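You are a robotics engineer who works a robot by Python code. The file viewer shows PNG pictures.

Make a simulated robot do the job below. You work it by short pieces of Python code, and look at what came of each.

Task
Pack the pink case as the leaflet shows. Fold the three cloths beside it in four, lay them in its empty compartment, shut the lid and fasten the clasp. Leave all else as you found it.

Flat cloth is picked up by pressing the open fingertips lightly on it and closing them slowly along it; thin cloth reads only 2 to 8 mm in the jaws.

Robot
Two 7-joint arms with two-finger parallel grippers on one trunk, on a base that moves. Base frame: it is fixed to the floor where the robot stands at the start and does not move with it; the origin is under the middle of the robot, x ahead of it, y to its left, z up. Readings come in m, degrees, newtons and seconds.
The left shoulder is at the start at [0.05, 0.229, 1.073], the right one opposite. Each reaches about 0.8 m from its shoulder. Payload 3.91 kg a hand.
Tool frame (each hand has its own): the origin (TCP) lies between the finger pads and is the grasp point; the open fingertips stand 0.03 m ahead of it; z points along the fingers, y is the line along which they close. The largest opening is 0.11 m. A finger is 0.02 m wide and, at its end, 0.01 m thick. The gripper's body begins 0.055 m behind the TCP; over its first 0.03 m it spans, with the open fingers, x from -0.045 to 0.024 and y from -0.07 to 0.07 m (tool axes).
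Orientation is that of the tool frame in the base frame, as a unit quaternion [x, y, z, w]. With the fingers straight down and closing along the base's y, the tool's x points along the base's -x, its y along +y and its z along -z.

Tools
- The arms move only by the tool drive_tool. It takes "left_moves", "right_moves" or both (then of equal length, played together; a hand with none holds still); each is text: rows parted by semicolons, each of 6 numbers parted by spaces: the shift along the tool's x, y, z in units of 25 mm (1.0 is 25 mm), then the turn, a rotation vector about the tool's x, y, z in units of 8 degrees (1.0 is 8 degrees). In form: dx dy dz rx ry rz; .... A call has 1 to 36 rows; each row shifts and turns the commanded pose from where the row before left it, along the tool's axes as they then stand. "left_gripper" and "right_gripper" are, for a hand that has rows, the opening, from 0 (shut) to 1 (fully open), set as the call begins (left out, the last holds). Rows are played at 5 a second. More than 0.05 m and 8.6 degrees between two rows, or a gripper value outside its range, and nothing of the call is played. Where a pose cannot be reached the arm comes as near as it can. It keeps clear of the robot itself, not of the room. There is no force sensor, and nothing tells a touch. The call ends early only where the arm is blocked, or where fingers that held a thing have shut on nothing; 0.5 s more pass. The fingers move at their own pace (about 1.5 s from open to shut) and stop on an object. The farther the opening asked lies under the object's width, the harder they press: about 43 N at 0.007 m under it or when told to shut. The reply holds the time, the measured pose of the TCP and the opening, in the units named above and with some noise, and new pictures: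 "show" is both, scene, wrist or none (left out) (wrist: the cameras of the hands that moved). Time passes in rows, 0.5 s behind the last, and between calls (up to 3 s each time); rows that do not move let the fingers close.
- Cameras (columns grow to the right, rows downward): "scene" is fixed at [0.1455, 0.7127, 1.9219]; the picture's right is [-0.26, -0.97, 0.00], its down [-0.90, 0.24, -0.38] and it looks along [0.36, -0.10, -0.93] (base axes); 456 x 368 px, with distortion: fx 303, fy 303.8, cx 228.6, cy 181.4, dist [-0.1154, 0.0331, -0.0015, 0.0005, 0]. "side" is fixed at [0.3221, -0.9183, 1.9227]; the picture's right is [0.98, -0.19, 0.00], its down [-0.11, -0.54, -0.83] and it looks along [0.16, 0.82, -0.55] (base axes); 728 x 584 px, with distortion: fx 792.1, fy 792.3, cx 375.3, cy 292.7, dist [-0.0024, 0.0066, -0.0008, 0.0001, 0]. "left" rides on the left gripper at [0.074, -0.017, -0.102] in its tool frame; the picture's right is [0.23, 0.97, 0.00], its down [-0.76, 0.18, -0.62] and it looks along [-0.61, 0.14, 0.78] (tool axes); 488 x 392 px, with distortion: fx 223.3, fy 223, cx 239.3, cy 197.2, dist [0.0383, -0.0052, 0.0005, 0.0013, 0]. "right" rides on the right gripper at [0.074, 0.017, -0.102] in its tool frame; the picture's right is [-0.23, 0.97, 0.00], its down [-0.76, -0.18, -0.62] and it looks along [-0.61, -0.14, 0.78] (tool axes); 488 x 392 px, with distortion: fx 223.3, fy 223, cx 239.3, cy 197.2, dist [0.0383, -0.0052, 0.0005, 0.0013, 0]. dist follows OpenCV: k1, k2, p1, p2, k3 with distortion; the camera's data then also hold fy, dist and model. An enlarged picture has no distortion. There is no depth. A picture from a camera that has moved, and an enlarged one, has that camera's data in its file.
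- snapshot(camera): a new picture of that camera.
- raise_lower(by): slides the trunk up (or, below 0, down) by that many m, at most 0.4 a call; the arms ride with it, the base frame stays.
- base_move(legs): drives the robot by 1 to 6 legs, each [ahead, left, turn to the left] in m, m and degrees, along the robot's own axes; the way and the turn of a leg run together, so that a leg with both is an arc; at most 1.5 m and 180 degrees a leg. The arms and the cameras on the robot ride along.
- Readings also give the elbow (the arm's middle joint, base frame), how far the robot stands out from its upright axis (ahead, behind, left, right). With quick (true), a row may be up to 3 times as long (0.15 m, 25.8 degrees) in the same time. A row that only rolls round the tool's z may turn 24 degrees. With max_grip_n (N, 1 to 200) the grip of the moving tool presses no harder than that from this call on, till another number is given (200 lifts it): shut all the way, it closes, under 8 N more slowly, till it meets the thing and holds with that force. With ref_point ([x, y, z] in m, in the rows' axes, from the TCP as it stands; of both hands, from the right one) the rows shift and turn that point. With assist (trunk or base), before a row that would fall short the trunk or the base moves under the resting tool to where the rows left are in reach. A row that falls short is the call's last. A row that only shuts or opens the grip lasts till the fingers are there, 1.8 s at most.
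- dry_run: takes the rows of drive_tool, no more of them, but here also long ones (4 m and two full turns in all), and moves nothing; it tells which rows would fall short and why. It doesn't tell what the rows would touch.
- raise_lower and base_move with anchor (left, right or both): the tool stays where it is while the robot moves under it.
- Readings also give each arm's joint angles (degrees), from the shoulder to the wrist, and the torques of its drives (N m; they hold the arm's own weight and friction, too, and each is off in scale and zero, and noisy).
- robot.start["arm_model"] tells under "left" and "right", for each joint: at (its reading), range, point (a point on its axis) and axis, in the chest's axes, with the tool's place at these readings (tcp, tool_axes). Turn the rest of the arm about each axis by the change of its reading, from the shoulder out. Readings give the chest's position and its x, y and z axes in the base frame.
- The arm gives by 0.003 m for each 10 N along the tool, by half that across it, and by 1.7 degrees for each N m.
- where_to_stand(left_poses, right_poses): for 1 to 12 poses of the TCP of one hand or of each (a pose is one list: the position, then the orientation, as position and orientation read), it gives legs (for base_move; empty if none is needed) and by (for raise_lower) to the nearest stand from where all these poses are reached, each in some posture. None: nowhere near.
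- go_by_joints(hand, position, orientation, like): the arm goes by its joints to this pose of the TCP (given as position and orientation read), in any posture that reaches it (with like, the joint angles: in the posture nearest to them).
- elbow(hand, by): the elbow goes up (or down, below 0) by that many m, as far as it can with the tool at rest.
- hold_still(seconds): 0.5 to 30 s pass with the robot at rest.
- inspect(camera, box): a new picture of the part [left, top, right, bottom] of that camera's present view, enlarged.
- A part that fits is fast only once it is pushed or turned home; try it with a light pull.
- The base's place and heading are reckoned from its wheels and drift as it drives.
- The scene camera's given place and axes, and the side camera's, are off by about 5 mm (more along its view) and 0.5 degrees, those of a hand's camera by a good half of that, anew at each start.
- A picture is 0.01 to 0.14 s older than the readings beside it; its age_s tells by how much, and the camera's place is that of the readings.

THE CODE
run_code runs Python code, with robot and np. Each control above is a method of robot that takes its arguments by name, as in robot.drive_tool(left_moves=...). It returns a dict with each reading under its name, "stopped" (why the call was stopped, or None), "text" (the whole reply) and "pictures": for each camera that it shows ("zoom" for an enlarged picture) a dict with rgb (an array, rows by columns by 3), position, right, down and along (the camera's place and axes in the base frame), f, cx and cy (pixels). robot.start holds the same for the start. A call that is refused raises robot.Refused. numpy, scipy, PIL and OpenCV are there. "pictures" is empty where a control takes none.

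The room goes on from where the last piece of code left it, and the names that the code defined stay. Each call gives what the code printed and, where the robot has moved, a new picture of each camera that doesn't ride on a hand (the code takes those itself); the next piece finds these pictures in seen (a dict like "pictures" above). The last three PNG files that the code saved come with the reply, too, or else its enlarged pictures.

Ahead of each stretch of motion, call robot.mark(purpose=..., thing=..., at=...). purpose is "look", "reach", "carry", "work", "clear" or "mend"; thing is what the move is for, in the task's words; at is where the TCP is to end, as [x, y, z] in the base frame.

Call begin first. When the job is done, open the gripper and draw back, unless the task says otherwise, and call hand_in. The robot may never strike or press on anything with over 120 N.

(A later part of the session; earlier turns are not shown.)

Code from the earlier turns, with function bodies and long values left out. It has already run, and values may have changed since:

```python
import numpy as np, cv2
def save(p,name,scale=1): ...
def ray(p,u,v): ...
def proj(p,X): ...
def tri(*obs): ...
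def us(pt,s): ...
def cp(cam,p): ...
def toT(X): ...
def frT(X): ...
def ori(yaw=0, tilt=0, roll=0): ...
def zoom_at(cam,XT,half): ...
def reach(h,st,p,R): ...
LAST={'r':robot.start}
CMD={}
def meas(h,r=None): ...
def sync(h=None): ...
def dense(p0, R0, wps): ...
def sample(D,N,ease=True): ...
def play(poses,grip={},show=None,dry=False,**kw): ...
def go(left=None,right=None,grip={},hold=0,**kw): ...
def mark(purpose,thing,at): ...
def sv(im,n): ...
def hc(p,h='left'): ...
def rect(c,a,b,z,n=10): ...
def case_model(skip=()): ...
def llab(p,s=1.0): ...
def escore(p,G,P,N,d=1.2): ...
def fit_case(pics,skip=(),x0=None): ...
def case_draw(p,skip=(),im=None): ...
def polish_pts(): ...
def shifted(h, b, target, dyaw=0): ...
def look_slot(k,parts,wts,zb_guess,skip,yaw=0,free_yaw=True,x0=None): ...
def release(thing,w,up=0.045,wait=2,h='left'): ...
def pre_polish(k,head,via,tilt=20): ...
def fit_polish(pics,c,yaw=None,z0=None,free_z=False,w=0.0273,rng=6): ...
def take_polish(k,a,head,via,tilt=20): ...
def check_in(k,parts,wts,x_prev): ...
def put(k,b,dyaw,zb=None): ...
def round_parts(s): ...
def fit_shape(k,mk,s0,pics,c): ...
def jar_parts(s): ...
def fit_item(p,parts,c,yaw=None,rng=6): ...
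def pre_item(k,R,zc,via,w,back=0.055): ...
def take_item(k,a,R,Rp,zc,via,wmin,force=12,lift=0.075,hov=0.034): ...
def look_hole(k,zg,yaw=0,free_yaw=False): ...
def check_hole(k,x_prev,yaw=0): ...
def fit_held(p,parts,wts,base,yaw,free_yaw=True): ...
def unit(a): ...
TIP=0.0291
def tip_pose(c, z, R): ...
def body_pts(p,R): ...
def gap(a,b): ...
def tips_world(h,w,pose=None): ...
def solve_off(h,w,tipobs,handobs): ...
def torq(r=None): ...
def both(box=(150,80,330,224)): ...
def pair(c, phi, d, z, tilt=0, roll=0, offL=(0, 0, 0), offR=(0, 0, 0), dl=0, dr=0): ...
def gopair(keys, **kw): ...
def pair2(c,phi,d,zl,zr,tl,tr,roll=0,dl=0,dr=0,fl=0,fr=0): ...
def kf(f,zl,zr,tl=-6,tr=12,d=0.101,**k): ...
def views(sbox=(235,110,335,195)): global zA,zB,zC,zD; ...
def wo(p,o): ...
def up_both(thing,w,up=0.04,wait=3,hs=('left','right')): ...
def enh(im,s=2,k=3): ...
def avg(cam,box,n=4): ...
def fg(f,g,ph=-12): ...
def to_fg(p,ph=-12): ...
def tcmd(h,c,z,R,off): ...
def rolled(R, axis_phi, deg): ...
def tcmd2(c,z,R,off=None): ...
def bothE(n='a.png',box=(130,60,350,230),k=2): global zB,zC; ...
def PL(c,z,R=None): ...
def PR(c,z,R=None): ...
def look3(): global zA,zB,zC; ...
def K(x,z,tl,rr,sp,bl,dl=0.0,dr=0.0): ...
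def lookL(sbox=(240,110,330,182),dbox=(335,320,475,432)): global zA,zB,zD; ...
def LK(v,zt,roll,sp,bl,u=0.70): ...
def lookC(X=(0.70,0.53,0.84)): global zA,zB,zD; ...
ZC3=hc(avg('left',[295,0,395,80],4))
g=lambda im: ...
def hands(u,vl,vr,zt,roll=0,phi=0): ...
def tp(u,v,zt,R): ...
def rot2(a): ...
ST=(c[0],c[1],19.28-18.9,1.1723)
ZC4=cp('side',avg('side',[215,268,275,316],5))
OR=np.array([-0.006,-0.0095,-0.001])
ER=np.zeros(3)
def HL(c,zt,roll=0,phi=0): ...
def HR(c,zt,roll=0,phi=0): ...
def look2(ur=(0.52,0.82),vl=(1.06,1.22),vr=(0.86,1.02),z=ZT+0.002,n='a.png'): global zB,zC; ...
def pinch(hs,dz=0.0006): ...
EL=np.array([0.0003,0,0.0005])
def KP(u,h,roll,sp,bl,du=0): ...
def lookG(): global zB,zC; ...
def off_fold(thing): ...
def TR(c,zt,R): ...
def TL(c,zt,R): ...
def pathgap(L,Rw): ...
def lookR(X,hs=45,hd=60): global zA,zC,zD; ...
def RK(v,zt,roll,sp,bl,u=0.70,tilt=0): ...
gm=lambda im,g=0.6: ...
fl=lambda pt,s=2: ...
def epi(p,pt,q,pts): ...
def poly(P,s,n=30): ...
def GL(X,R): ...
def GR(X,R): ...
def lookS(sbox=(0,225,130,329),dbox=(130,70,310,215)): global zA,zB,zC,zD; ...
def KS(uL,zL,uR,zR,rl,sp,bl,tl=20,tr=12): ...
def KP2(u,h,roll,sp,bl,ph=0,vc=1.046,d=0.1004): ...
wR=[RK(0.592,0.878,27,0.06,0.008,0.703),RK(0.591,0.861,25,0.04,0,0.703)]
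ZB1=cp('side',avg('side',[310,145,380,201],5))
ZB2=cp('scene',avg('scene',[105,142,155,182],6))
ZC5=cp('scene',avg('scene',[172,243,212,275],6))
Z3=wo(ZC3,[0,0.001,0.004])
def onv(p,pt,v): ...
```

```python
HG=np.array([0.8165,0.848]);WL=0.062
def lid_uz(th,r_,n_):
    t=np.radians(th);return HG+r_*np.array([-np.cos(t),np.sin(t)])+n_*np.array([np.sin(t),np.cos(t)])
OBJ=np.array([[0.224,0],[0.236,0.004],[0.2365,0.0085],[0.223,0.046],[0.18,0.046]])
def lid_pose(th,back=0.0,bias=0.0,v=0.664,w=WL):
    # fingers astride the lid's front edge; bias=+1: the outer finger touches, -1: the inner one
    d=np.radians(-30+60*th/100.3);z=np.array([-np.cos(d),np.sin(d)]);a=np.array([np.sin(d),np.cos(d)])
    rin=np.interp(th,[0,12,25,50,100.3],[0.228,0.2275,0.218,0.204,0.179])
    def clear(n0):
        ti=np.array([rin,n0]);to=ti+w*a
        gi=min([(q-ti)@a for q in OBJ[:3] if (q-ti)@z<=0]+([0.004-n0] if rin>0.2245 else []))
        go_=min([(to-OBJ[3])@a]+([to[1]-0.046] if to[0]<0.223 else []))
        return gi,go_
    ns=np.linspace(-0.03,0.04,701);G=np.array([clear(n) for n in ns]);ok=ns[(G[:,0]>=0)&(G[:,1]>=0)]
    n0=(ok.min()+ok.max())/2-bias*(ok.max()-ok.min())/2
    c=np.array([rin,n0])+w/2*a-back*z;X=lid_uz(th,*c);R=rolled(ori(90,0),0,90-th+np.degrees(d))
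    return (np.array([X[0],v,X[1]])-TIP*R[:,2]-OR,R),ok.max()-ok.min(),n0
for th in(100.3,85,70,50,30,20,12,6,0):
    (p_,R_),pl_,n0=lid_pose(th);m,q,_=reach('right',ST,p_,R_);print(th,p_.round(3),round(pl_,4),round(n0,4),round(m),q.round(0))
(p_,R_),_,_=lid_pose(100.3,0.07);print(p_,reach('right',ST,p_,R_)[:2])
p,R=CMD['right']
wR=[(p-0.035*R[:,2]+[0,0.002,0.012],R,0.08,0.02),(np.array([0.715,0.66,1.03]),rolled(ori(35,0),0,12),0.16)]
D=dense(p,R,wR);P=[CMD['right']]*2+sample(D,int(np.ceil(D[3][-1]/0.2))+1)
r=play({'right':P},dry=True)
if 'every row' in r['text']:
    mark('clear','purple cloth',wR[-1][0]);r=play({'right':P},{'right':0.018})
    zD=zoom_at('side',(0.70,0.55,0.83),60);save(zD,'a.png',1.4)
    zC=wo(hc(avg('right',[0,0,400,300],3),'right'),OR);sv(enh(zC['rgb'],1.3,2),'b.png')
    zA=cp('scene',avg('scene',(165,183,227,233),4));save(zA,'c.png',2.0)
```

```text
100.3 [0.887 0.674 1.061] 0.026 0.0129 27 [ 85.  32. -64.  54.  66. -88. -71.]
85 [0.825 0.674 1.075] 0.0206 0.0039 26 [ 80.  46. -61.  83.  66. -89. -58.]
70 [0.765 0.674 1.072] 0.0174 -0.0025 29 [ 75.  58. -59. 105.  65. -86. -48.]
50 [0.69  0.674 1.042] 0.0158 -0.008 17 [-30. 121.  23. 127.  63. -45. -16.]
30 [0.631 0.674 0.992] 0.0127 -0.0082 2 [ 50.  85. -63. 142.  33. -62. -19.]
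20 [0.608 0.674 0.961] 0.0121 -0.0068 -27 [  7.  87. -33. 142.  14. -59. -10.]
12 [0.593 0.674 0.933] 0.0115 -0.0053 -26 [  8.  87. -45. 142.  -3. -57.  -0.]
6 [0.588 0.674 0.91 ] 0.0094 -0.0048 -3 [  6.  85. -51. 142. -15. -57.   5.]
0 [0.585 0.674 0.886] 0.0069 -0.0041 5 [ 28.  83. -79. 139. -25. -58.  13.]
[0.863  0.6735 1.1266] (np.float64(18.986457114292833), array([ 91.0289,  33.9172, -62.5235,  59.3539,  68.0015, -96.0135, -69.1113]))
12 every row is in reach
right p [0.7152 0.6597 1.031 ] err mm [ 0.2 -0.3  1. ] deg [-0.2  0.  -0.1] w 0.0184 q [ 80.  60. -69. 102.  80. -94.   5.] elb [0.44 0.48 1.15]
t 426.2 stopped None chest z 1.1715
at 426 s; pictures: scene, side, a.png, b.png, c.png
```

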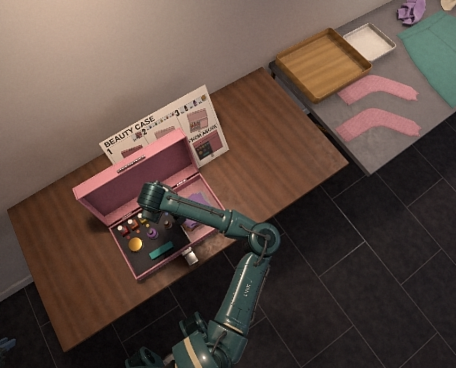

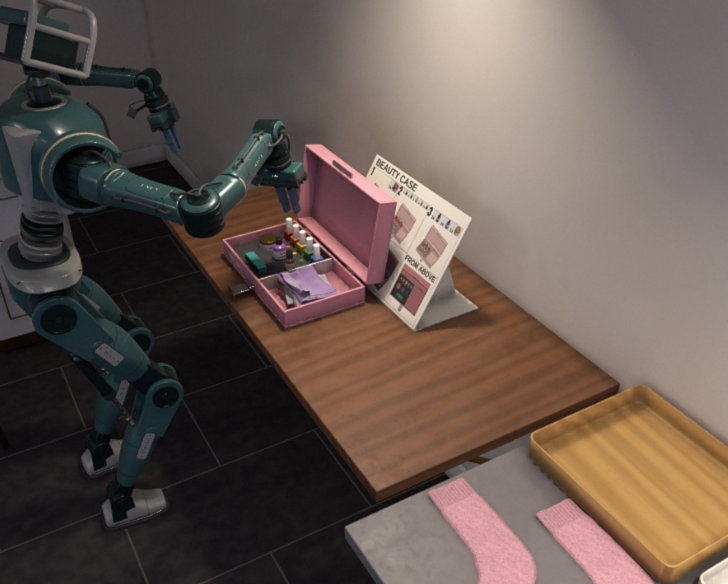

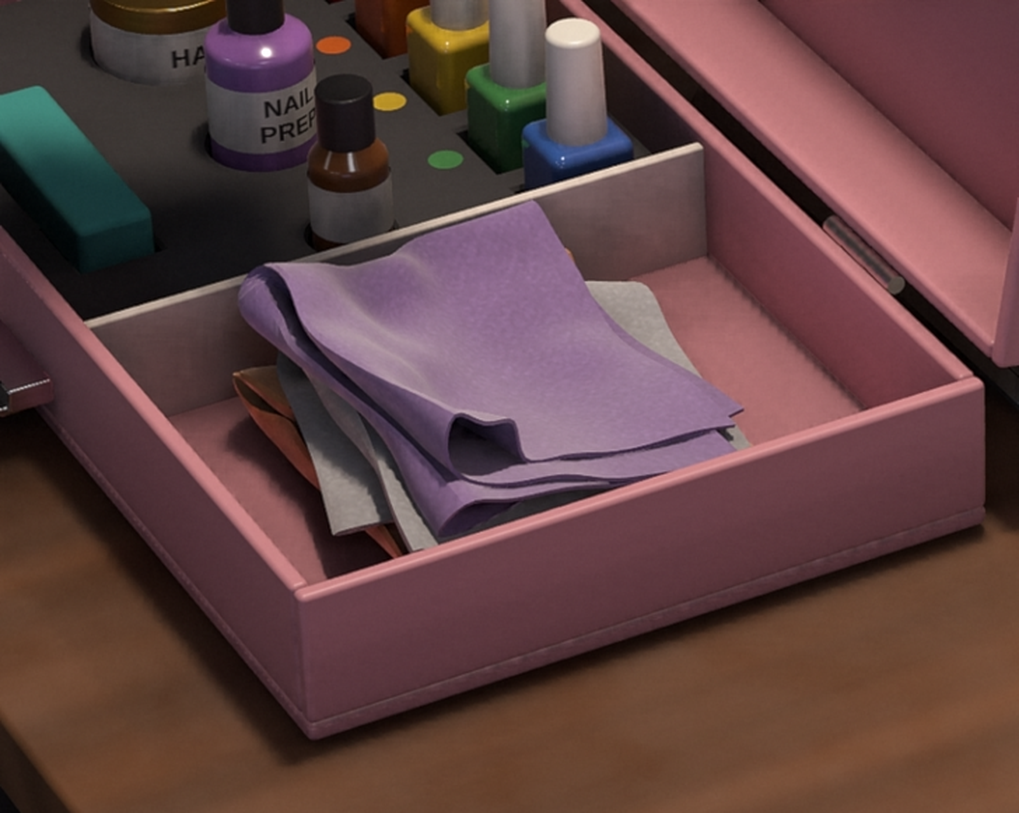

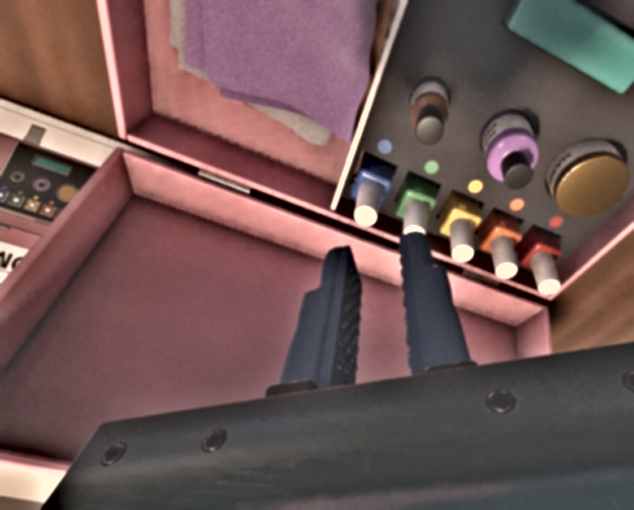

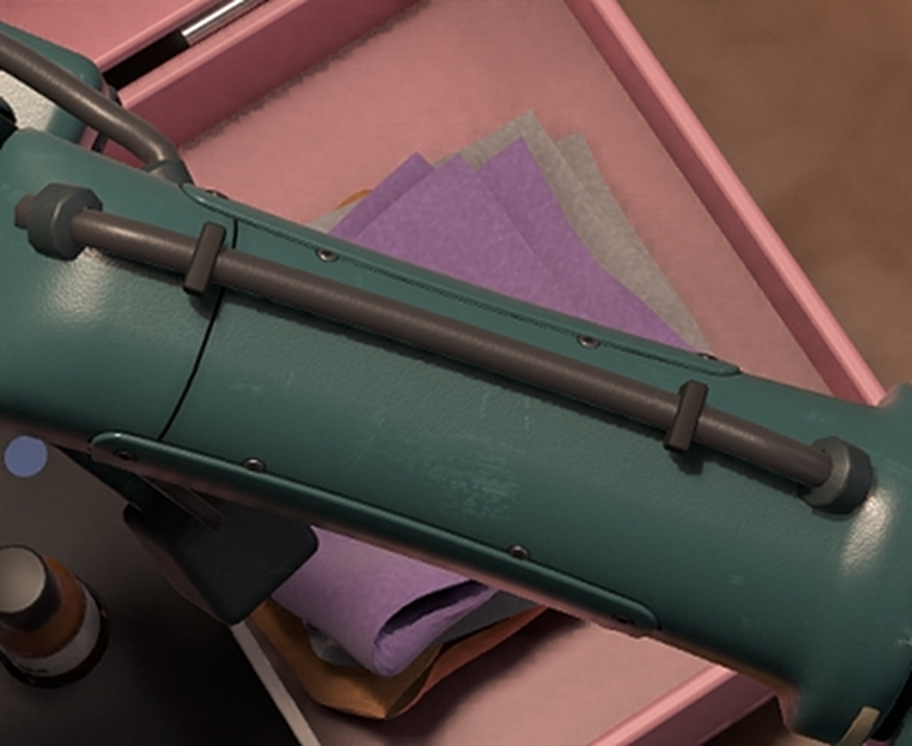

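```python
import inspect as _I
sA=cp('scene',avg('scene',[0,0,456,368],2));save(sA,'a.png',2)
sB=cp('side',avg('side',[0,0,728,584],1));save(sB,'b.png',1.5)
zD=cp('side',avg('side',[170,130,420,330],3));sv(cv2.resize(gm(zD['rgb'],0.8),None,fx=1.5,fy=1.5,interpolation=cv2.INTER_CUBIC),'c.png')
print(LAST['r']['text'])
print(OBJ,ER,EL,WL)
```

```text
t: 426.2
left_position: [0.1744, 1.4079, 0.9806]
left_orientation: [0.182, 0.975, -0.021, 0.129]
left_grip_width: 0.0154
left_joint angles: [91.7, 77.5, -93.4, 121.4, 88.2, -73.4, 3.6]
left_joint torques: [6.92, -1.08, 6.11, 0.89, 0.01, 0.21, -0.07]
left_elbow: [-0.1529, 1.531, 1.173]
right_position: [0.4629, 0.8558, 1.031]
right_orientation: [-0.45, 0.887, -0.016, 0.103]
right_grip_width: 0.0184
right_joint angles: [79.8, 59.8, -68.6, 101.7, 79.5, -94.3, 4.8]
right_joint torques: [10.55, 1.99, 6.87, 1.45, -0.02, 0.09, -0.03]
right_elbow: [0.2621, 0.6009, 1.148]
right joints allow a turn about the tool's z of: [170.0, -170.0]
trunk travel left (down, up): [-0.392, 0.111]
robot x, y, heading: [-0.1091, 0.9879, 19.3]
stands out: [0.53, 0.3, 0.59, 0.56]
chest position: [-0.1076, 0.9882, 1.1715]
chest axes: [[0.9439, 0.3302, -0.0001], [-0.3302, 0.9439, 0.0], [0.0001, 0.0, 1.0]]
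[[0.224  0.    ]
 [0.236  0.004 ]
 [0.2365 0.0085]
 [0.223  0.046 ]
 [0.18   0.046 ]] [0. 0. 0.] [0.0003 0.     0.0005] 0.062
at 426 s; pictures: a.png, b.png, c.png
```

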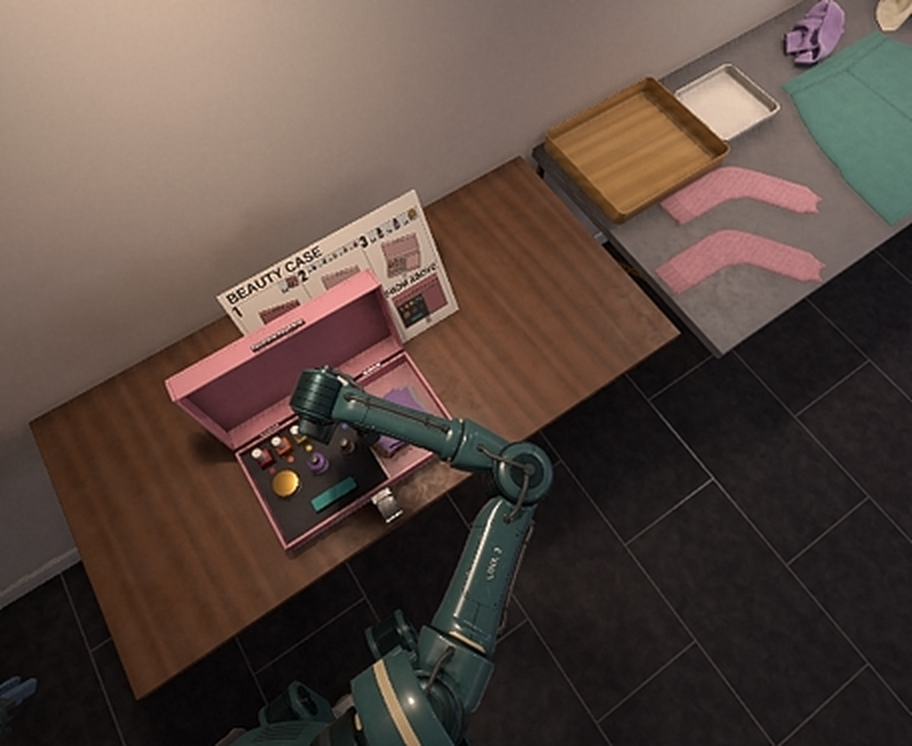

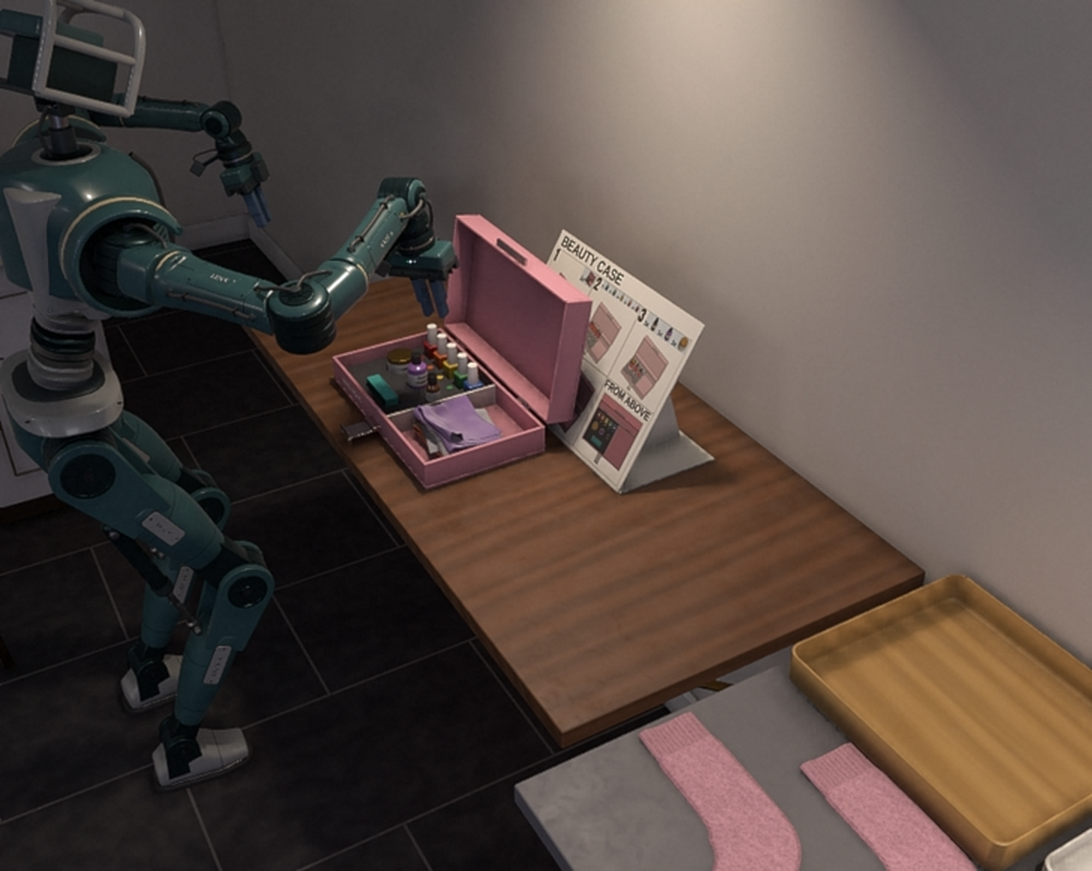

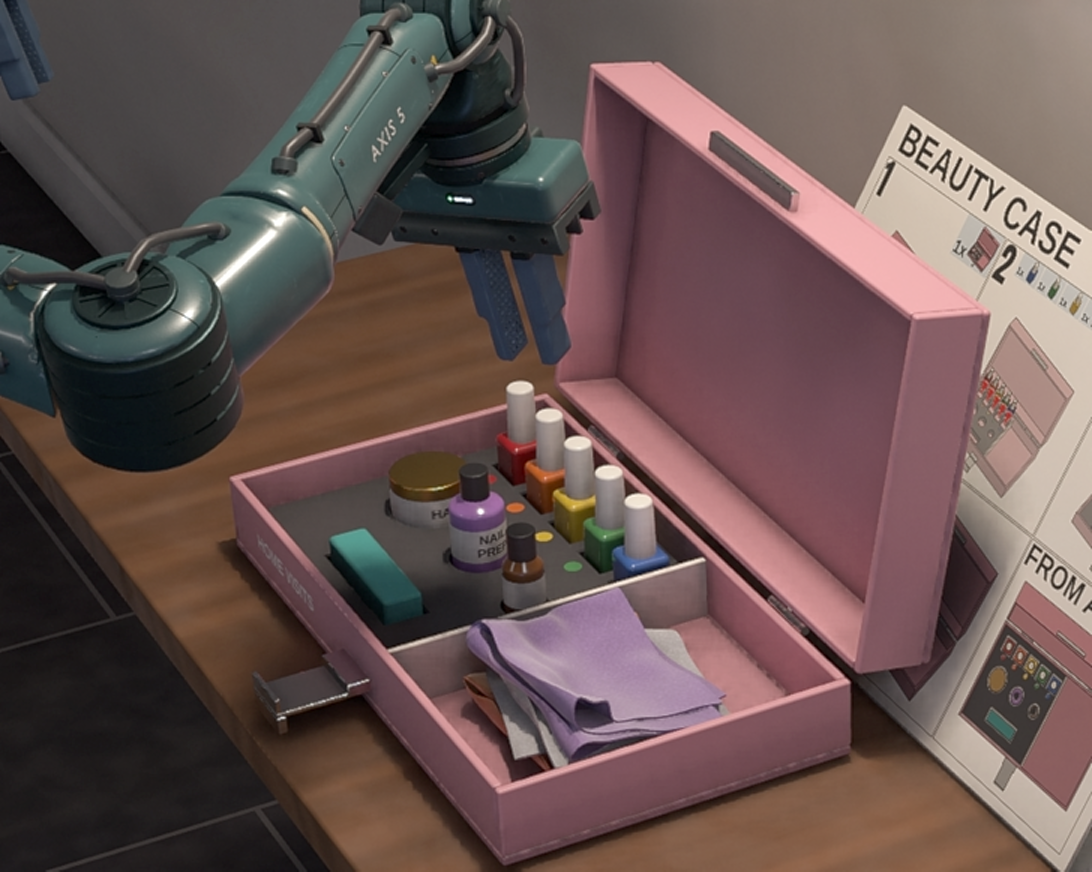

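```python
zC=wo(hc(avg('right',[0,0,488,392],3),'right'),OR);sv(enh(zC['rgb'],1.3,2),'a.png')
zD=zoom_at('side',(0.70,0.555,0.85),48);sv(cv2.resize(gm(zD['rgb'],0.8),None,fx=1.5,fy=1.5,interpolation=cv2.INTER_CUBIC),'b.png')
zA=zoom_at('scene',(0.70,0.555,0.85),36);sv(cv2.resize(gm(zA['rgb'],0.8),None,fx=2,fy=2,interpolation=cv2.INTER_CUBIC),'c.png')
```

```text
at 426 s; pictures: a.png, b.png, c.png
```

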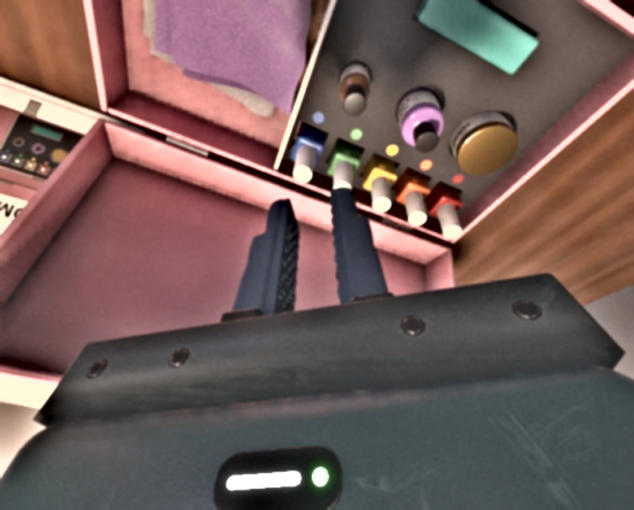

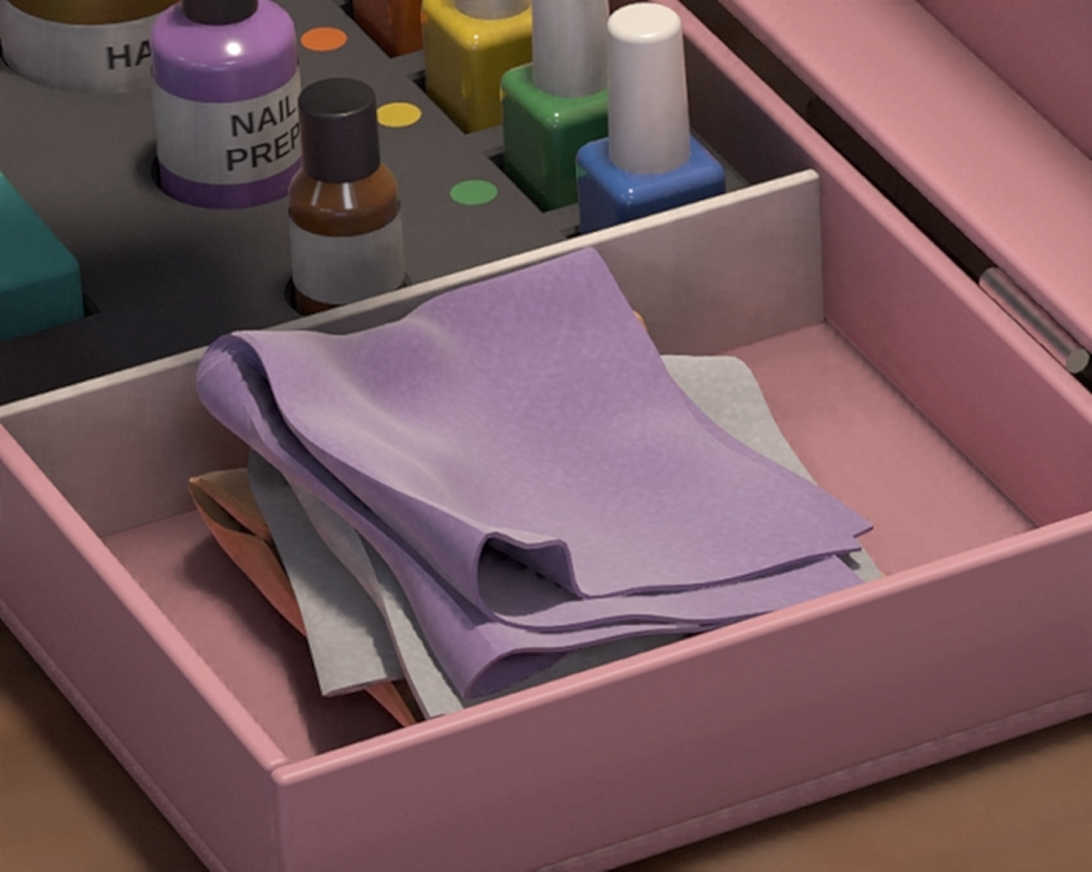

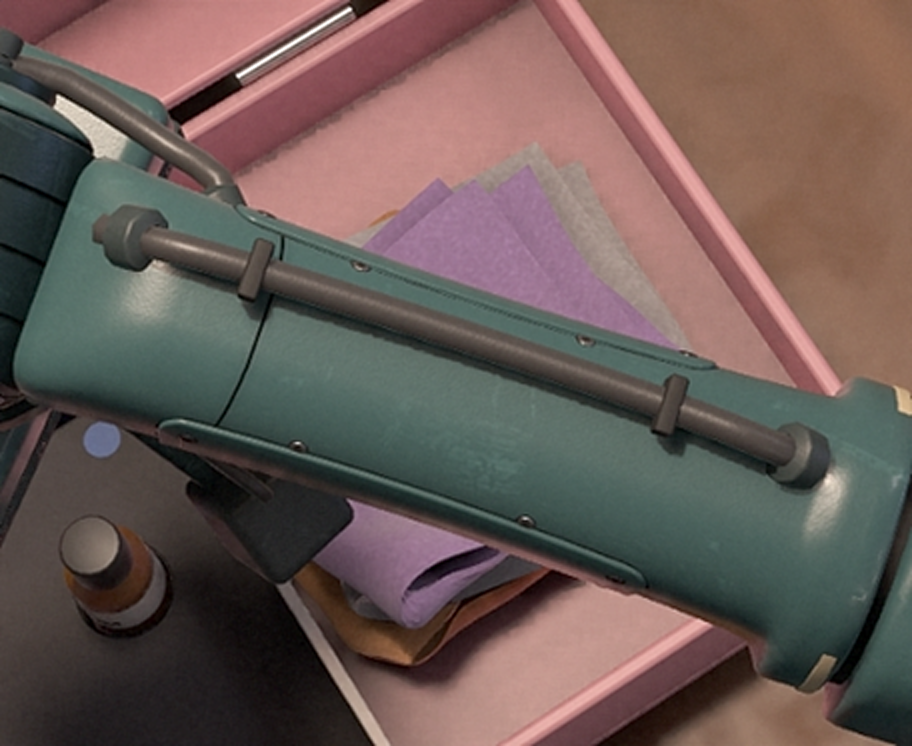

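```python
ths=[100.3,90,75,60,45,30,20,12,6]
for dz in (0.0,0.06,0.085,0.105):
    st=(ST[0],ST[1],ST[2],ST[3]+dz);out=[]
    (p,R),_,_=lid_pose(100.3,0.07);out.append(round(reach('right',st,p,R)[0]))
    for th in ths:
        (p,R),pl,n0=lid_pose(th);out.append(round(reach('right',st,p,R)[0]))
    (p,R),_,_=lid_pose(4,0.03);out.append(round(reach('right',st,p,R)[0]))
    o2=[]
    for tilt in (0,15,30,45):
        for c in ((0.54,0.663,0.803),(0.572,0.663,0.85)):
            p,R=TR(c,c[2],ori(0,tilt));o2.append(round(reach('right',st,p,R)[0]))
    o3=[]
    for yaw in (-90,-60,-45,0):
        p,R=TL((0.63,0.76),0.888,rolled(ori(yaw,0),-70,30));o3.append(round(reach('left',st,p,R)[0]))
    print(dz,out,o2,o3)
for th in ths:
    (p,R),pl,n0=lid_pose(th);print(th,p.round(3),R[:,2].round(2),round(pl,4),round(n0,4))
```

```text
0.0 [19, 27, 26, 28, 27, 12, 2, -27, -26, -3, -43] [20, 22, 11, 12, 5, 4, 6, 2] [20, 20, 20, 20]
0.06 [25, 33, 32, 35, 27, 13, 6, 5, 7, 11, 7] [27, 27, 19, 18, 15, 12, 17, 11] [19, 19, 19, 19]
0.085 [27, 36, 35, 38, 27, 15, 9, 9, 11, 15, 11] [31, 30, 23, 21, 19, 16, 22, 16] [19, 19, 19, 19]
0.105 [29, 38, 38, 41, 28, 16, 11, 12, 14, 19, 15] [34, 33, 26, 24, 23, 19, 26, 19] [18, 18, 18, 18]
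100.3 [0.887 0.674 1.061] [ 0.34 -0.   -0.94] 0.026 0.0129
90 [0.846 0.674 1.072] [ 0.4  -0.   -0.91] 0.0222 0.0065
75 [0.785 0.674 1.075] [ 0.5  -0.   -0.87] 0.0184 -0.0006
60 [0.726 0.674 1.06 ] [ 0.59 -0.   -0.81] 0.0163 -0.0056
45 [0.674 0.674 1.032] [ 0.67 -0.   -0.74] 0.0149 -0.0084
30 [0.631 0.674 0.992] [ 0.74 -0.   -0.67] 0.0127 -0.0082
20 [0.608 0.674 0.961] [ 0.79 -0.   -0.62] 0.0121 -0.0068
12 [0.593 0.674 0.933] [ 0.82 -0.   -0.57] 0.0115 -0.0053
6 [0.588 0.674 0.91 ] [ 0.84 -0.   -0.54] 0.0094 -0.0048
at 426 s; pictures: none, as the robot has not moved
```

```python
(pP,RP),_,_=lid_pose(100.3,0.07)
mark('reach','lid of the pink case',pP)
r=robot.raise_lower(by=0.10);LAST['r']=r;sync();print(r['text'])
ST=(ST[0],ST[1],ST[2],float(r['chest position'][2]) if 'chest position' in r else ST[3]+0.10);print(ST,CMD['right'][0],CMD['left'][0])
Wr=[(np.array([0.80,0.670,1.14]),rolled(ori(75,0),0,17),0.2,0.04),(pP+[0,0,0.004],RP,0.15,0)]
go(right=Wr,dry=True)
```

```text
t: 428.0
left_position: [0.1744, 1.4077, 1.0796]
left_orientation: [0.182, 0.975, -0.021, 0.128]
left_grip_width: 0.0154
left_joint angles: [92.7, 77.5, -94.7, 121.4, 88.2, -73.0, 3.7]
left_joint torques: [7.12, -0.57, 6.3, 0.95, 0.1, 0.13, -0.1]
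left_elbow: [-0.153, 1.5308, 1.274]
right_position: [0.4626, 0.8558, 1.1297]
right_orientation: [-0.449, 0.887, -0.016, 0.102]
right_grip_width: 0.0184
right_joint angles: [81.7, 60.2, -71.3, 101.8, 80.3, -93.1, 5.2]
right_joint torques: [11.53, 1.51, 7.08, 1.23, 0.02, 0.0, -0.1]
right_elbow: [0.2612, 0.5991, 1.254]
trunk travel left (down, up): [-0.492, 0.011]
robot x, y, heading: [-0.1091, 0.9878, 19.3]
stands out: [0.53, 0.3, 0.59, 0.56]
chest position: [-0.1074, 0.9883, 1.2716]
chest axes: [[0.9439, 0.3302, -0.0002], [-0.3302, 0.9439, 0.0], [0.0002, 0.0001, 1.0]]
(np.float64(0.2182614496221708), np.float64(0.9693642399061502), 0.38000000000000256, 1.2716) [0.7149 0.6598 1.1297] [0.621  1.2753 1.0796]
9 every row is in reach
at 428 s; pictures: scene, side
```

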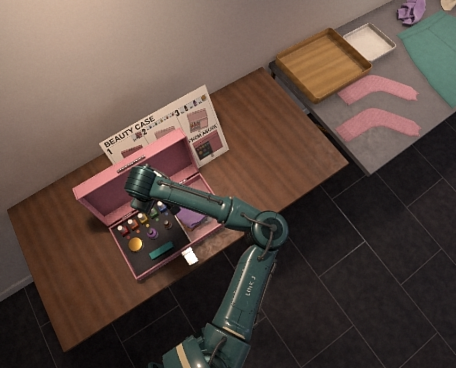

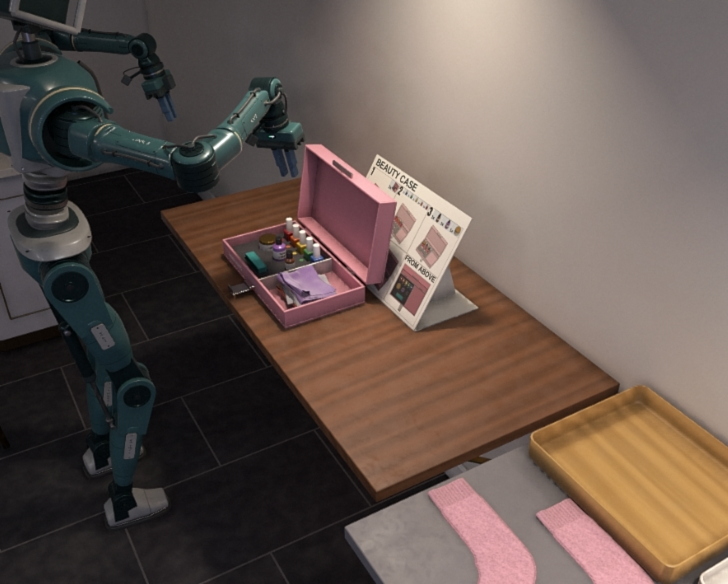

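```python
D=dense(*CMD['right'],Wr);S=sample(D,9)
for p,R in S:
    t=[p+OR+TIP*R[:,2]+s*(WL/2+0.005)*R[:,1] for s in(-1,1)];print(np.round(t,3).tolist())
print(lid_uz(100.3,0.236,0.004),lid_uz(100.3,0.223,0.046))
r=go(right=Wr,grip={'right':WL})
lookR((0.87,0.664,1.06),45,60)
```

```text
[[0.746, 0.623, 1.106], [0.702, 0.679, 1.096]]
[[0.764, 0.628, 1.109], [0.714, 0.678, 1.097]]
[[0.782, 0.633, 1.112], [0.726, 0.676, 1.098]]
[[0.799, 0.638, 1.115], [0.739, 0.674, 1.099]]
[[0.815, 0.644, 1.117], [0.752, 0.672, 1.099]]
[[0.83, 0.649, 1.119], [0.764, 0.67, 1.098]]
[[0.857, 0.655, 1.119], [0.789, 0.668, 1.097]]
[[0.886, 0.661, 1.116], [0.818, 0.665, 1.092]]
[[0.901, 0.664, 1.114], [0.833, 0.664, 1.09]]
[0.8626 1.0795] [0.9016 1.0592]
right p [0.8626 0.674  1.132 ] err mm [-0.3  0.5  1.4] deg [-0.1  0.1  0.1] w 0.0619 q [ 86.  39. -74.  65.  73. -83. -65.] elb [0.52 0.56 1.26]
t 430.2 stopped None chest z 1.2716
at 430 s; pictures: scene, side, a.png, b.png, c.png
```

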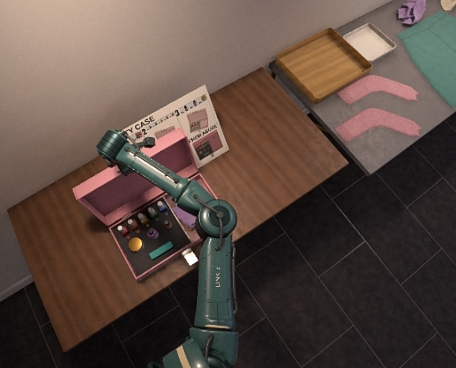

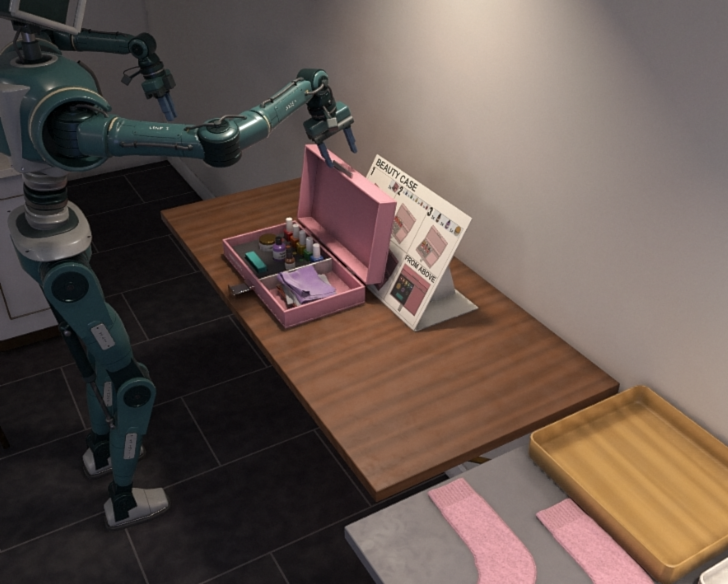

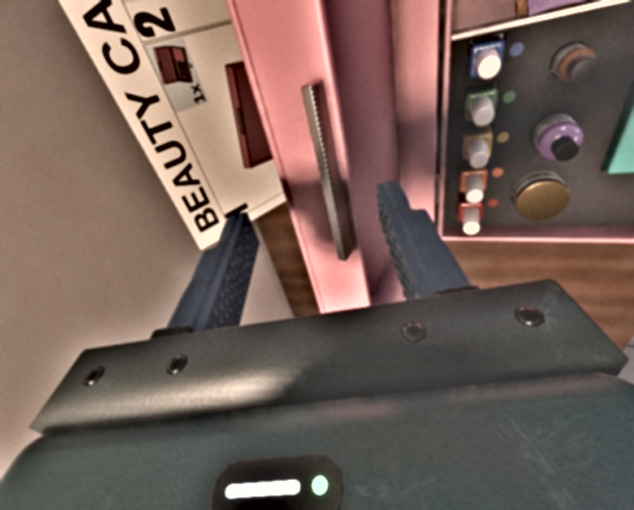

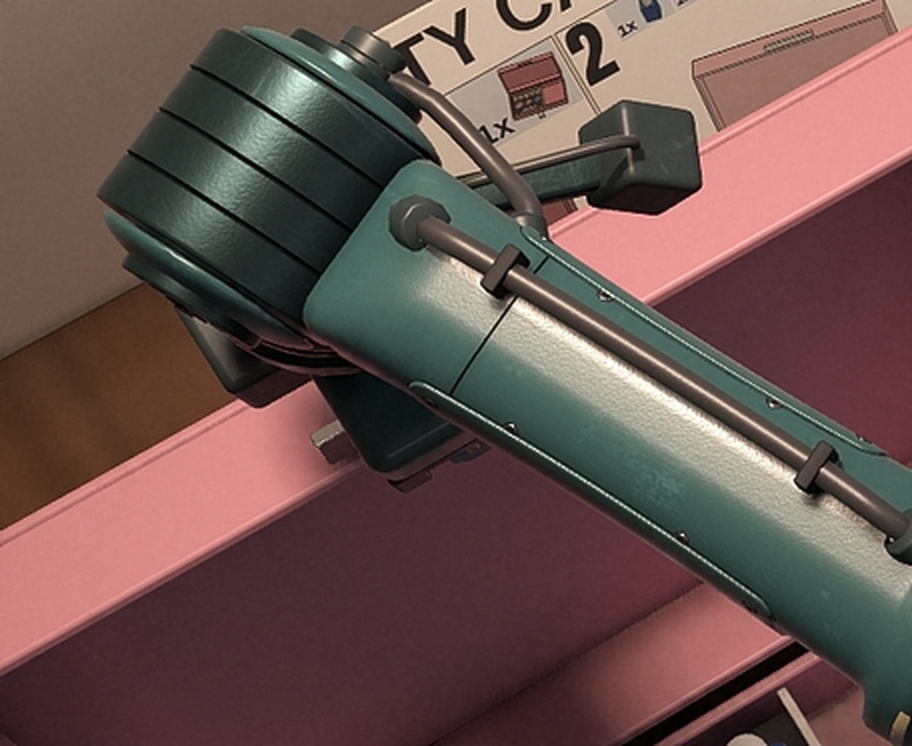

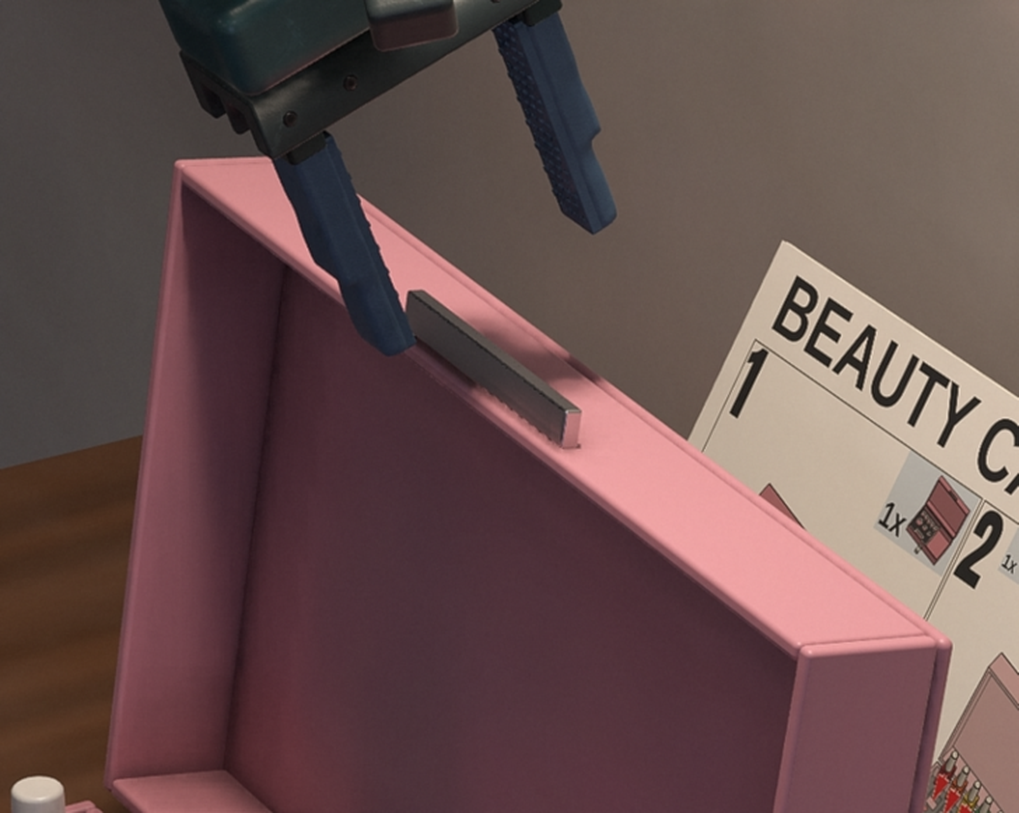

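```python
def lid_lines(th,du=0,dv=0):
    L=[]
    for (r_,n_,v0,v1) in((0.224,0,0.462,0.863),(0.223,0.046,0.462,0.863),(0.236,0.004,0.615,0.714),(0.236,0.0085,0.615,0.714)):
        X=lid_uz(th,r_,n_);L.append(np.array([[X[0]+du,v+dv,X[1]] for v in np.linspace(v0,v1,30)]))
    return L
def fing_lines(h,w,off):
    p,R=meas(h);p=p+off;L=[]
    for s in(-1,1):
        L.append(np.array([p+TIP*R[:,2]+s*(w/2+b)*R[:,1]+a*R[:,0] for a,b in((-0.01,0),(0.01,0),(0.01,0.01),(-0.01,0.01),(-0.01,0))]))
    return L
def over(pic,Ls,scale=1.0,g=0.8,col=(0,255,0)):
    im=cv2.resize(gm(pic['rgb'],g),None,fx=scale,fy=scale,interpolation=cv2.INTER_CUBIC).copy()
    for L in Ls:
        P=np.array([proj(pic,frT(x))[0] for x in L]);P=(P+0.5)*scale-0.5
        if np.abs(P).max()<1e4: cv2.polylines(im,[np.round(P*16).astype(np.int32)],False,col,1,cv2.LINE_AA,4)
    return im
Ls=lid_lines(100.3)+fing_lines('right',WL,OR)
print(zC['rgb'].shape)
sv(over(zC,Ls,2.0),'a.png');sv(over(zD,Ls,1.4),'b.png')
```

```text
(392, 488, 3)
at 430 s; pictures: a.png, b.png
```

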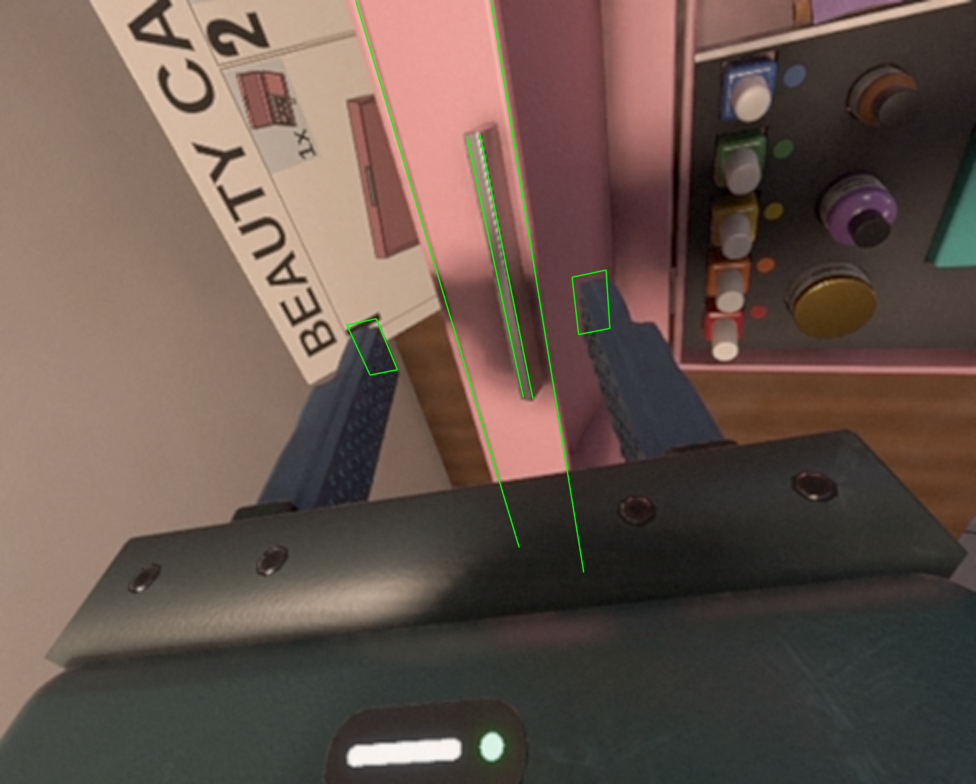

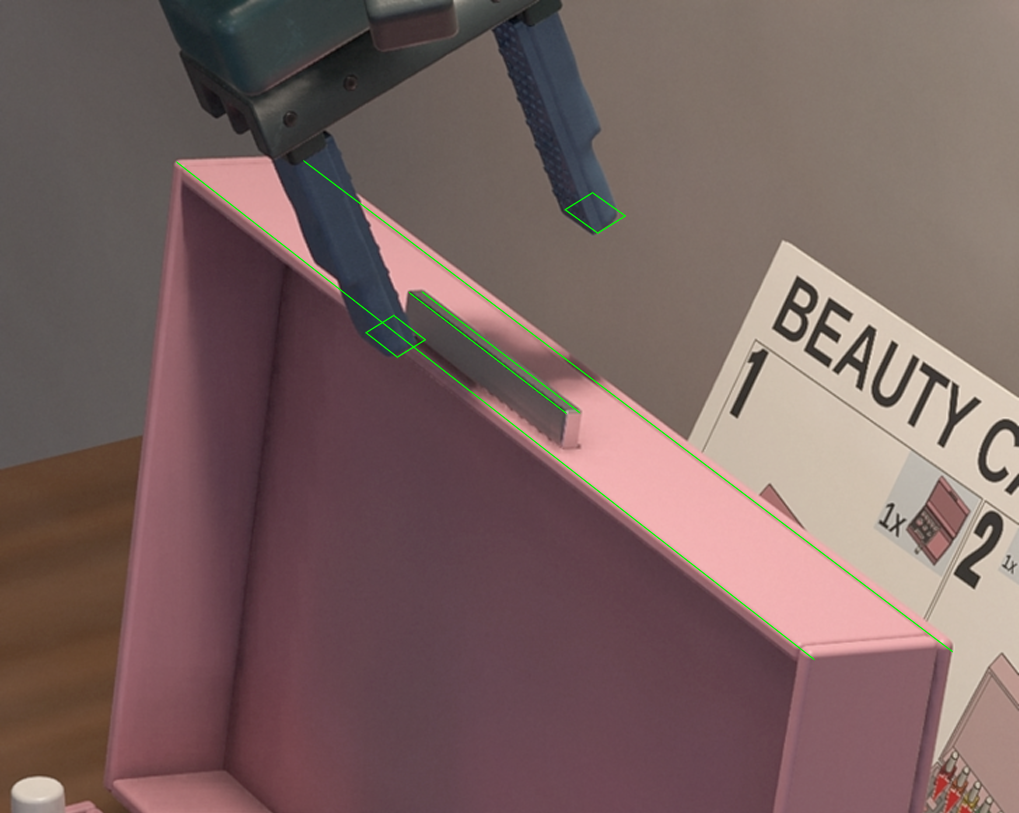

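```python
CB=[205,225,385,335]
ref0=cp('side',avg('side',CB,3))
(p0,R0),_,_=lid_pose(100.3)
mark('reach','lid of the pink case',p0)
Wr=[(p0,R0,0.10,0.0)]
A=sample(dense(*CMD['right'],Wr),4)
seq=[(100.3,0.7),(98,1),(94,1),(89,1),(84,1),(80,1),(78,1)]
B=[lid_pose(th,0,b)[0] for th,b in seq]
play({'right':A+B},dry=True)
r=play({'right':A})
mark('work','lid of the pink case',lid_pose(6)[0][0])
r=play({'right':B})
zC=wo(hc(avg('right',[0,0,488,392],2),'right'),OR)
zD=cp('side',avg('side',[170,130,420,330],2))
Ls=lid_lines(78)+fing_lines('right',WL,OR)
sv(over(zC,Ls,2.0),'a.png');sv(over(zD,Ls,1.4),'b.png')
ref1=cp('side',avg('side',CB,3));sv(np.clip(128+2*(ref1['rgb'].astype(int)-ref0['rgb']),0,255).astype(np.uint8),'c.png')
```

```text
11 every row is in reach
right p [0.8863 0.6737 1.0618] err mm [-0.3  0.2  1.1] deg [-0.   0.1 -0.2] w 0.0619 q [ 80.  34. -76.  56.  72. -74. -68.] elb [0.54 0.59 1.23]
t 431.4 stopped None chest z 1.2726
right p [0.7878 0.6738 1.0749] err mm [0.2 0.3 1.4] deg [ 0.1 -0.2  0.2] w 0.0621 q [ 75.  56. -75.  97.  63. -71. -47.] elb [0.45 0.5  1.23]
t 433.1 stopped None chest z 1.2726
at 433 s; pictures: scene, side, a.png, b.png, c.png
```

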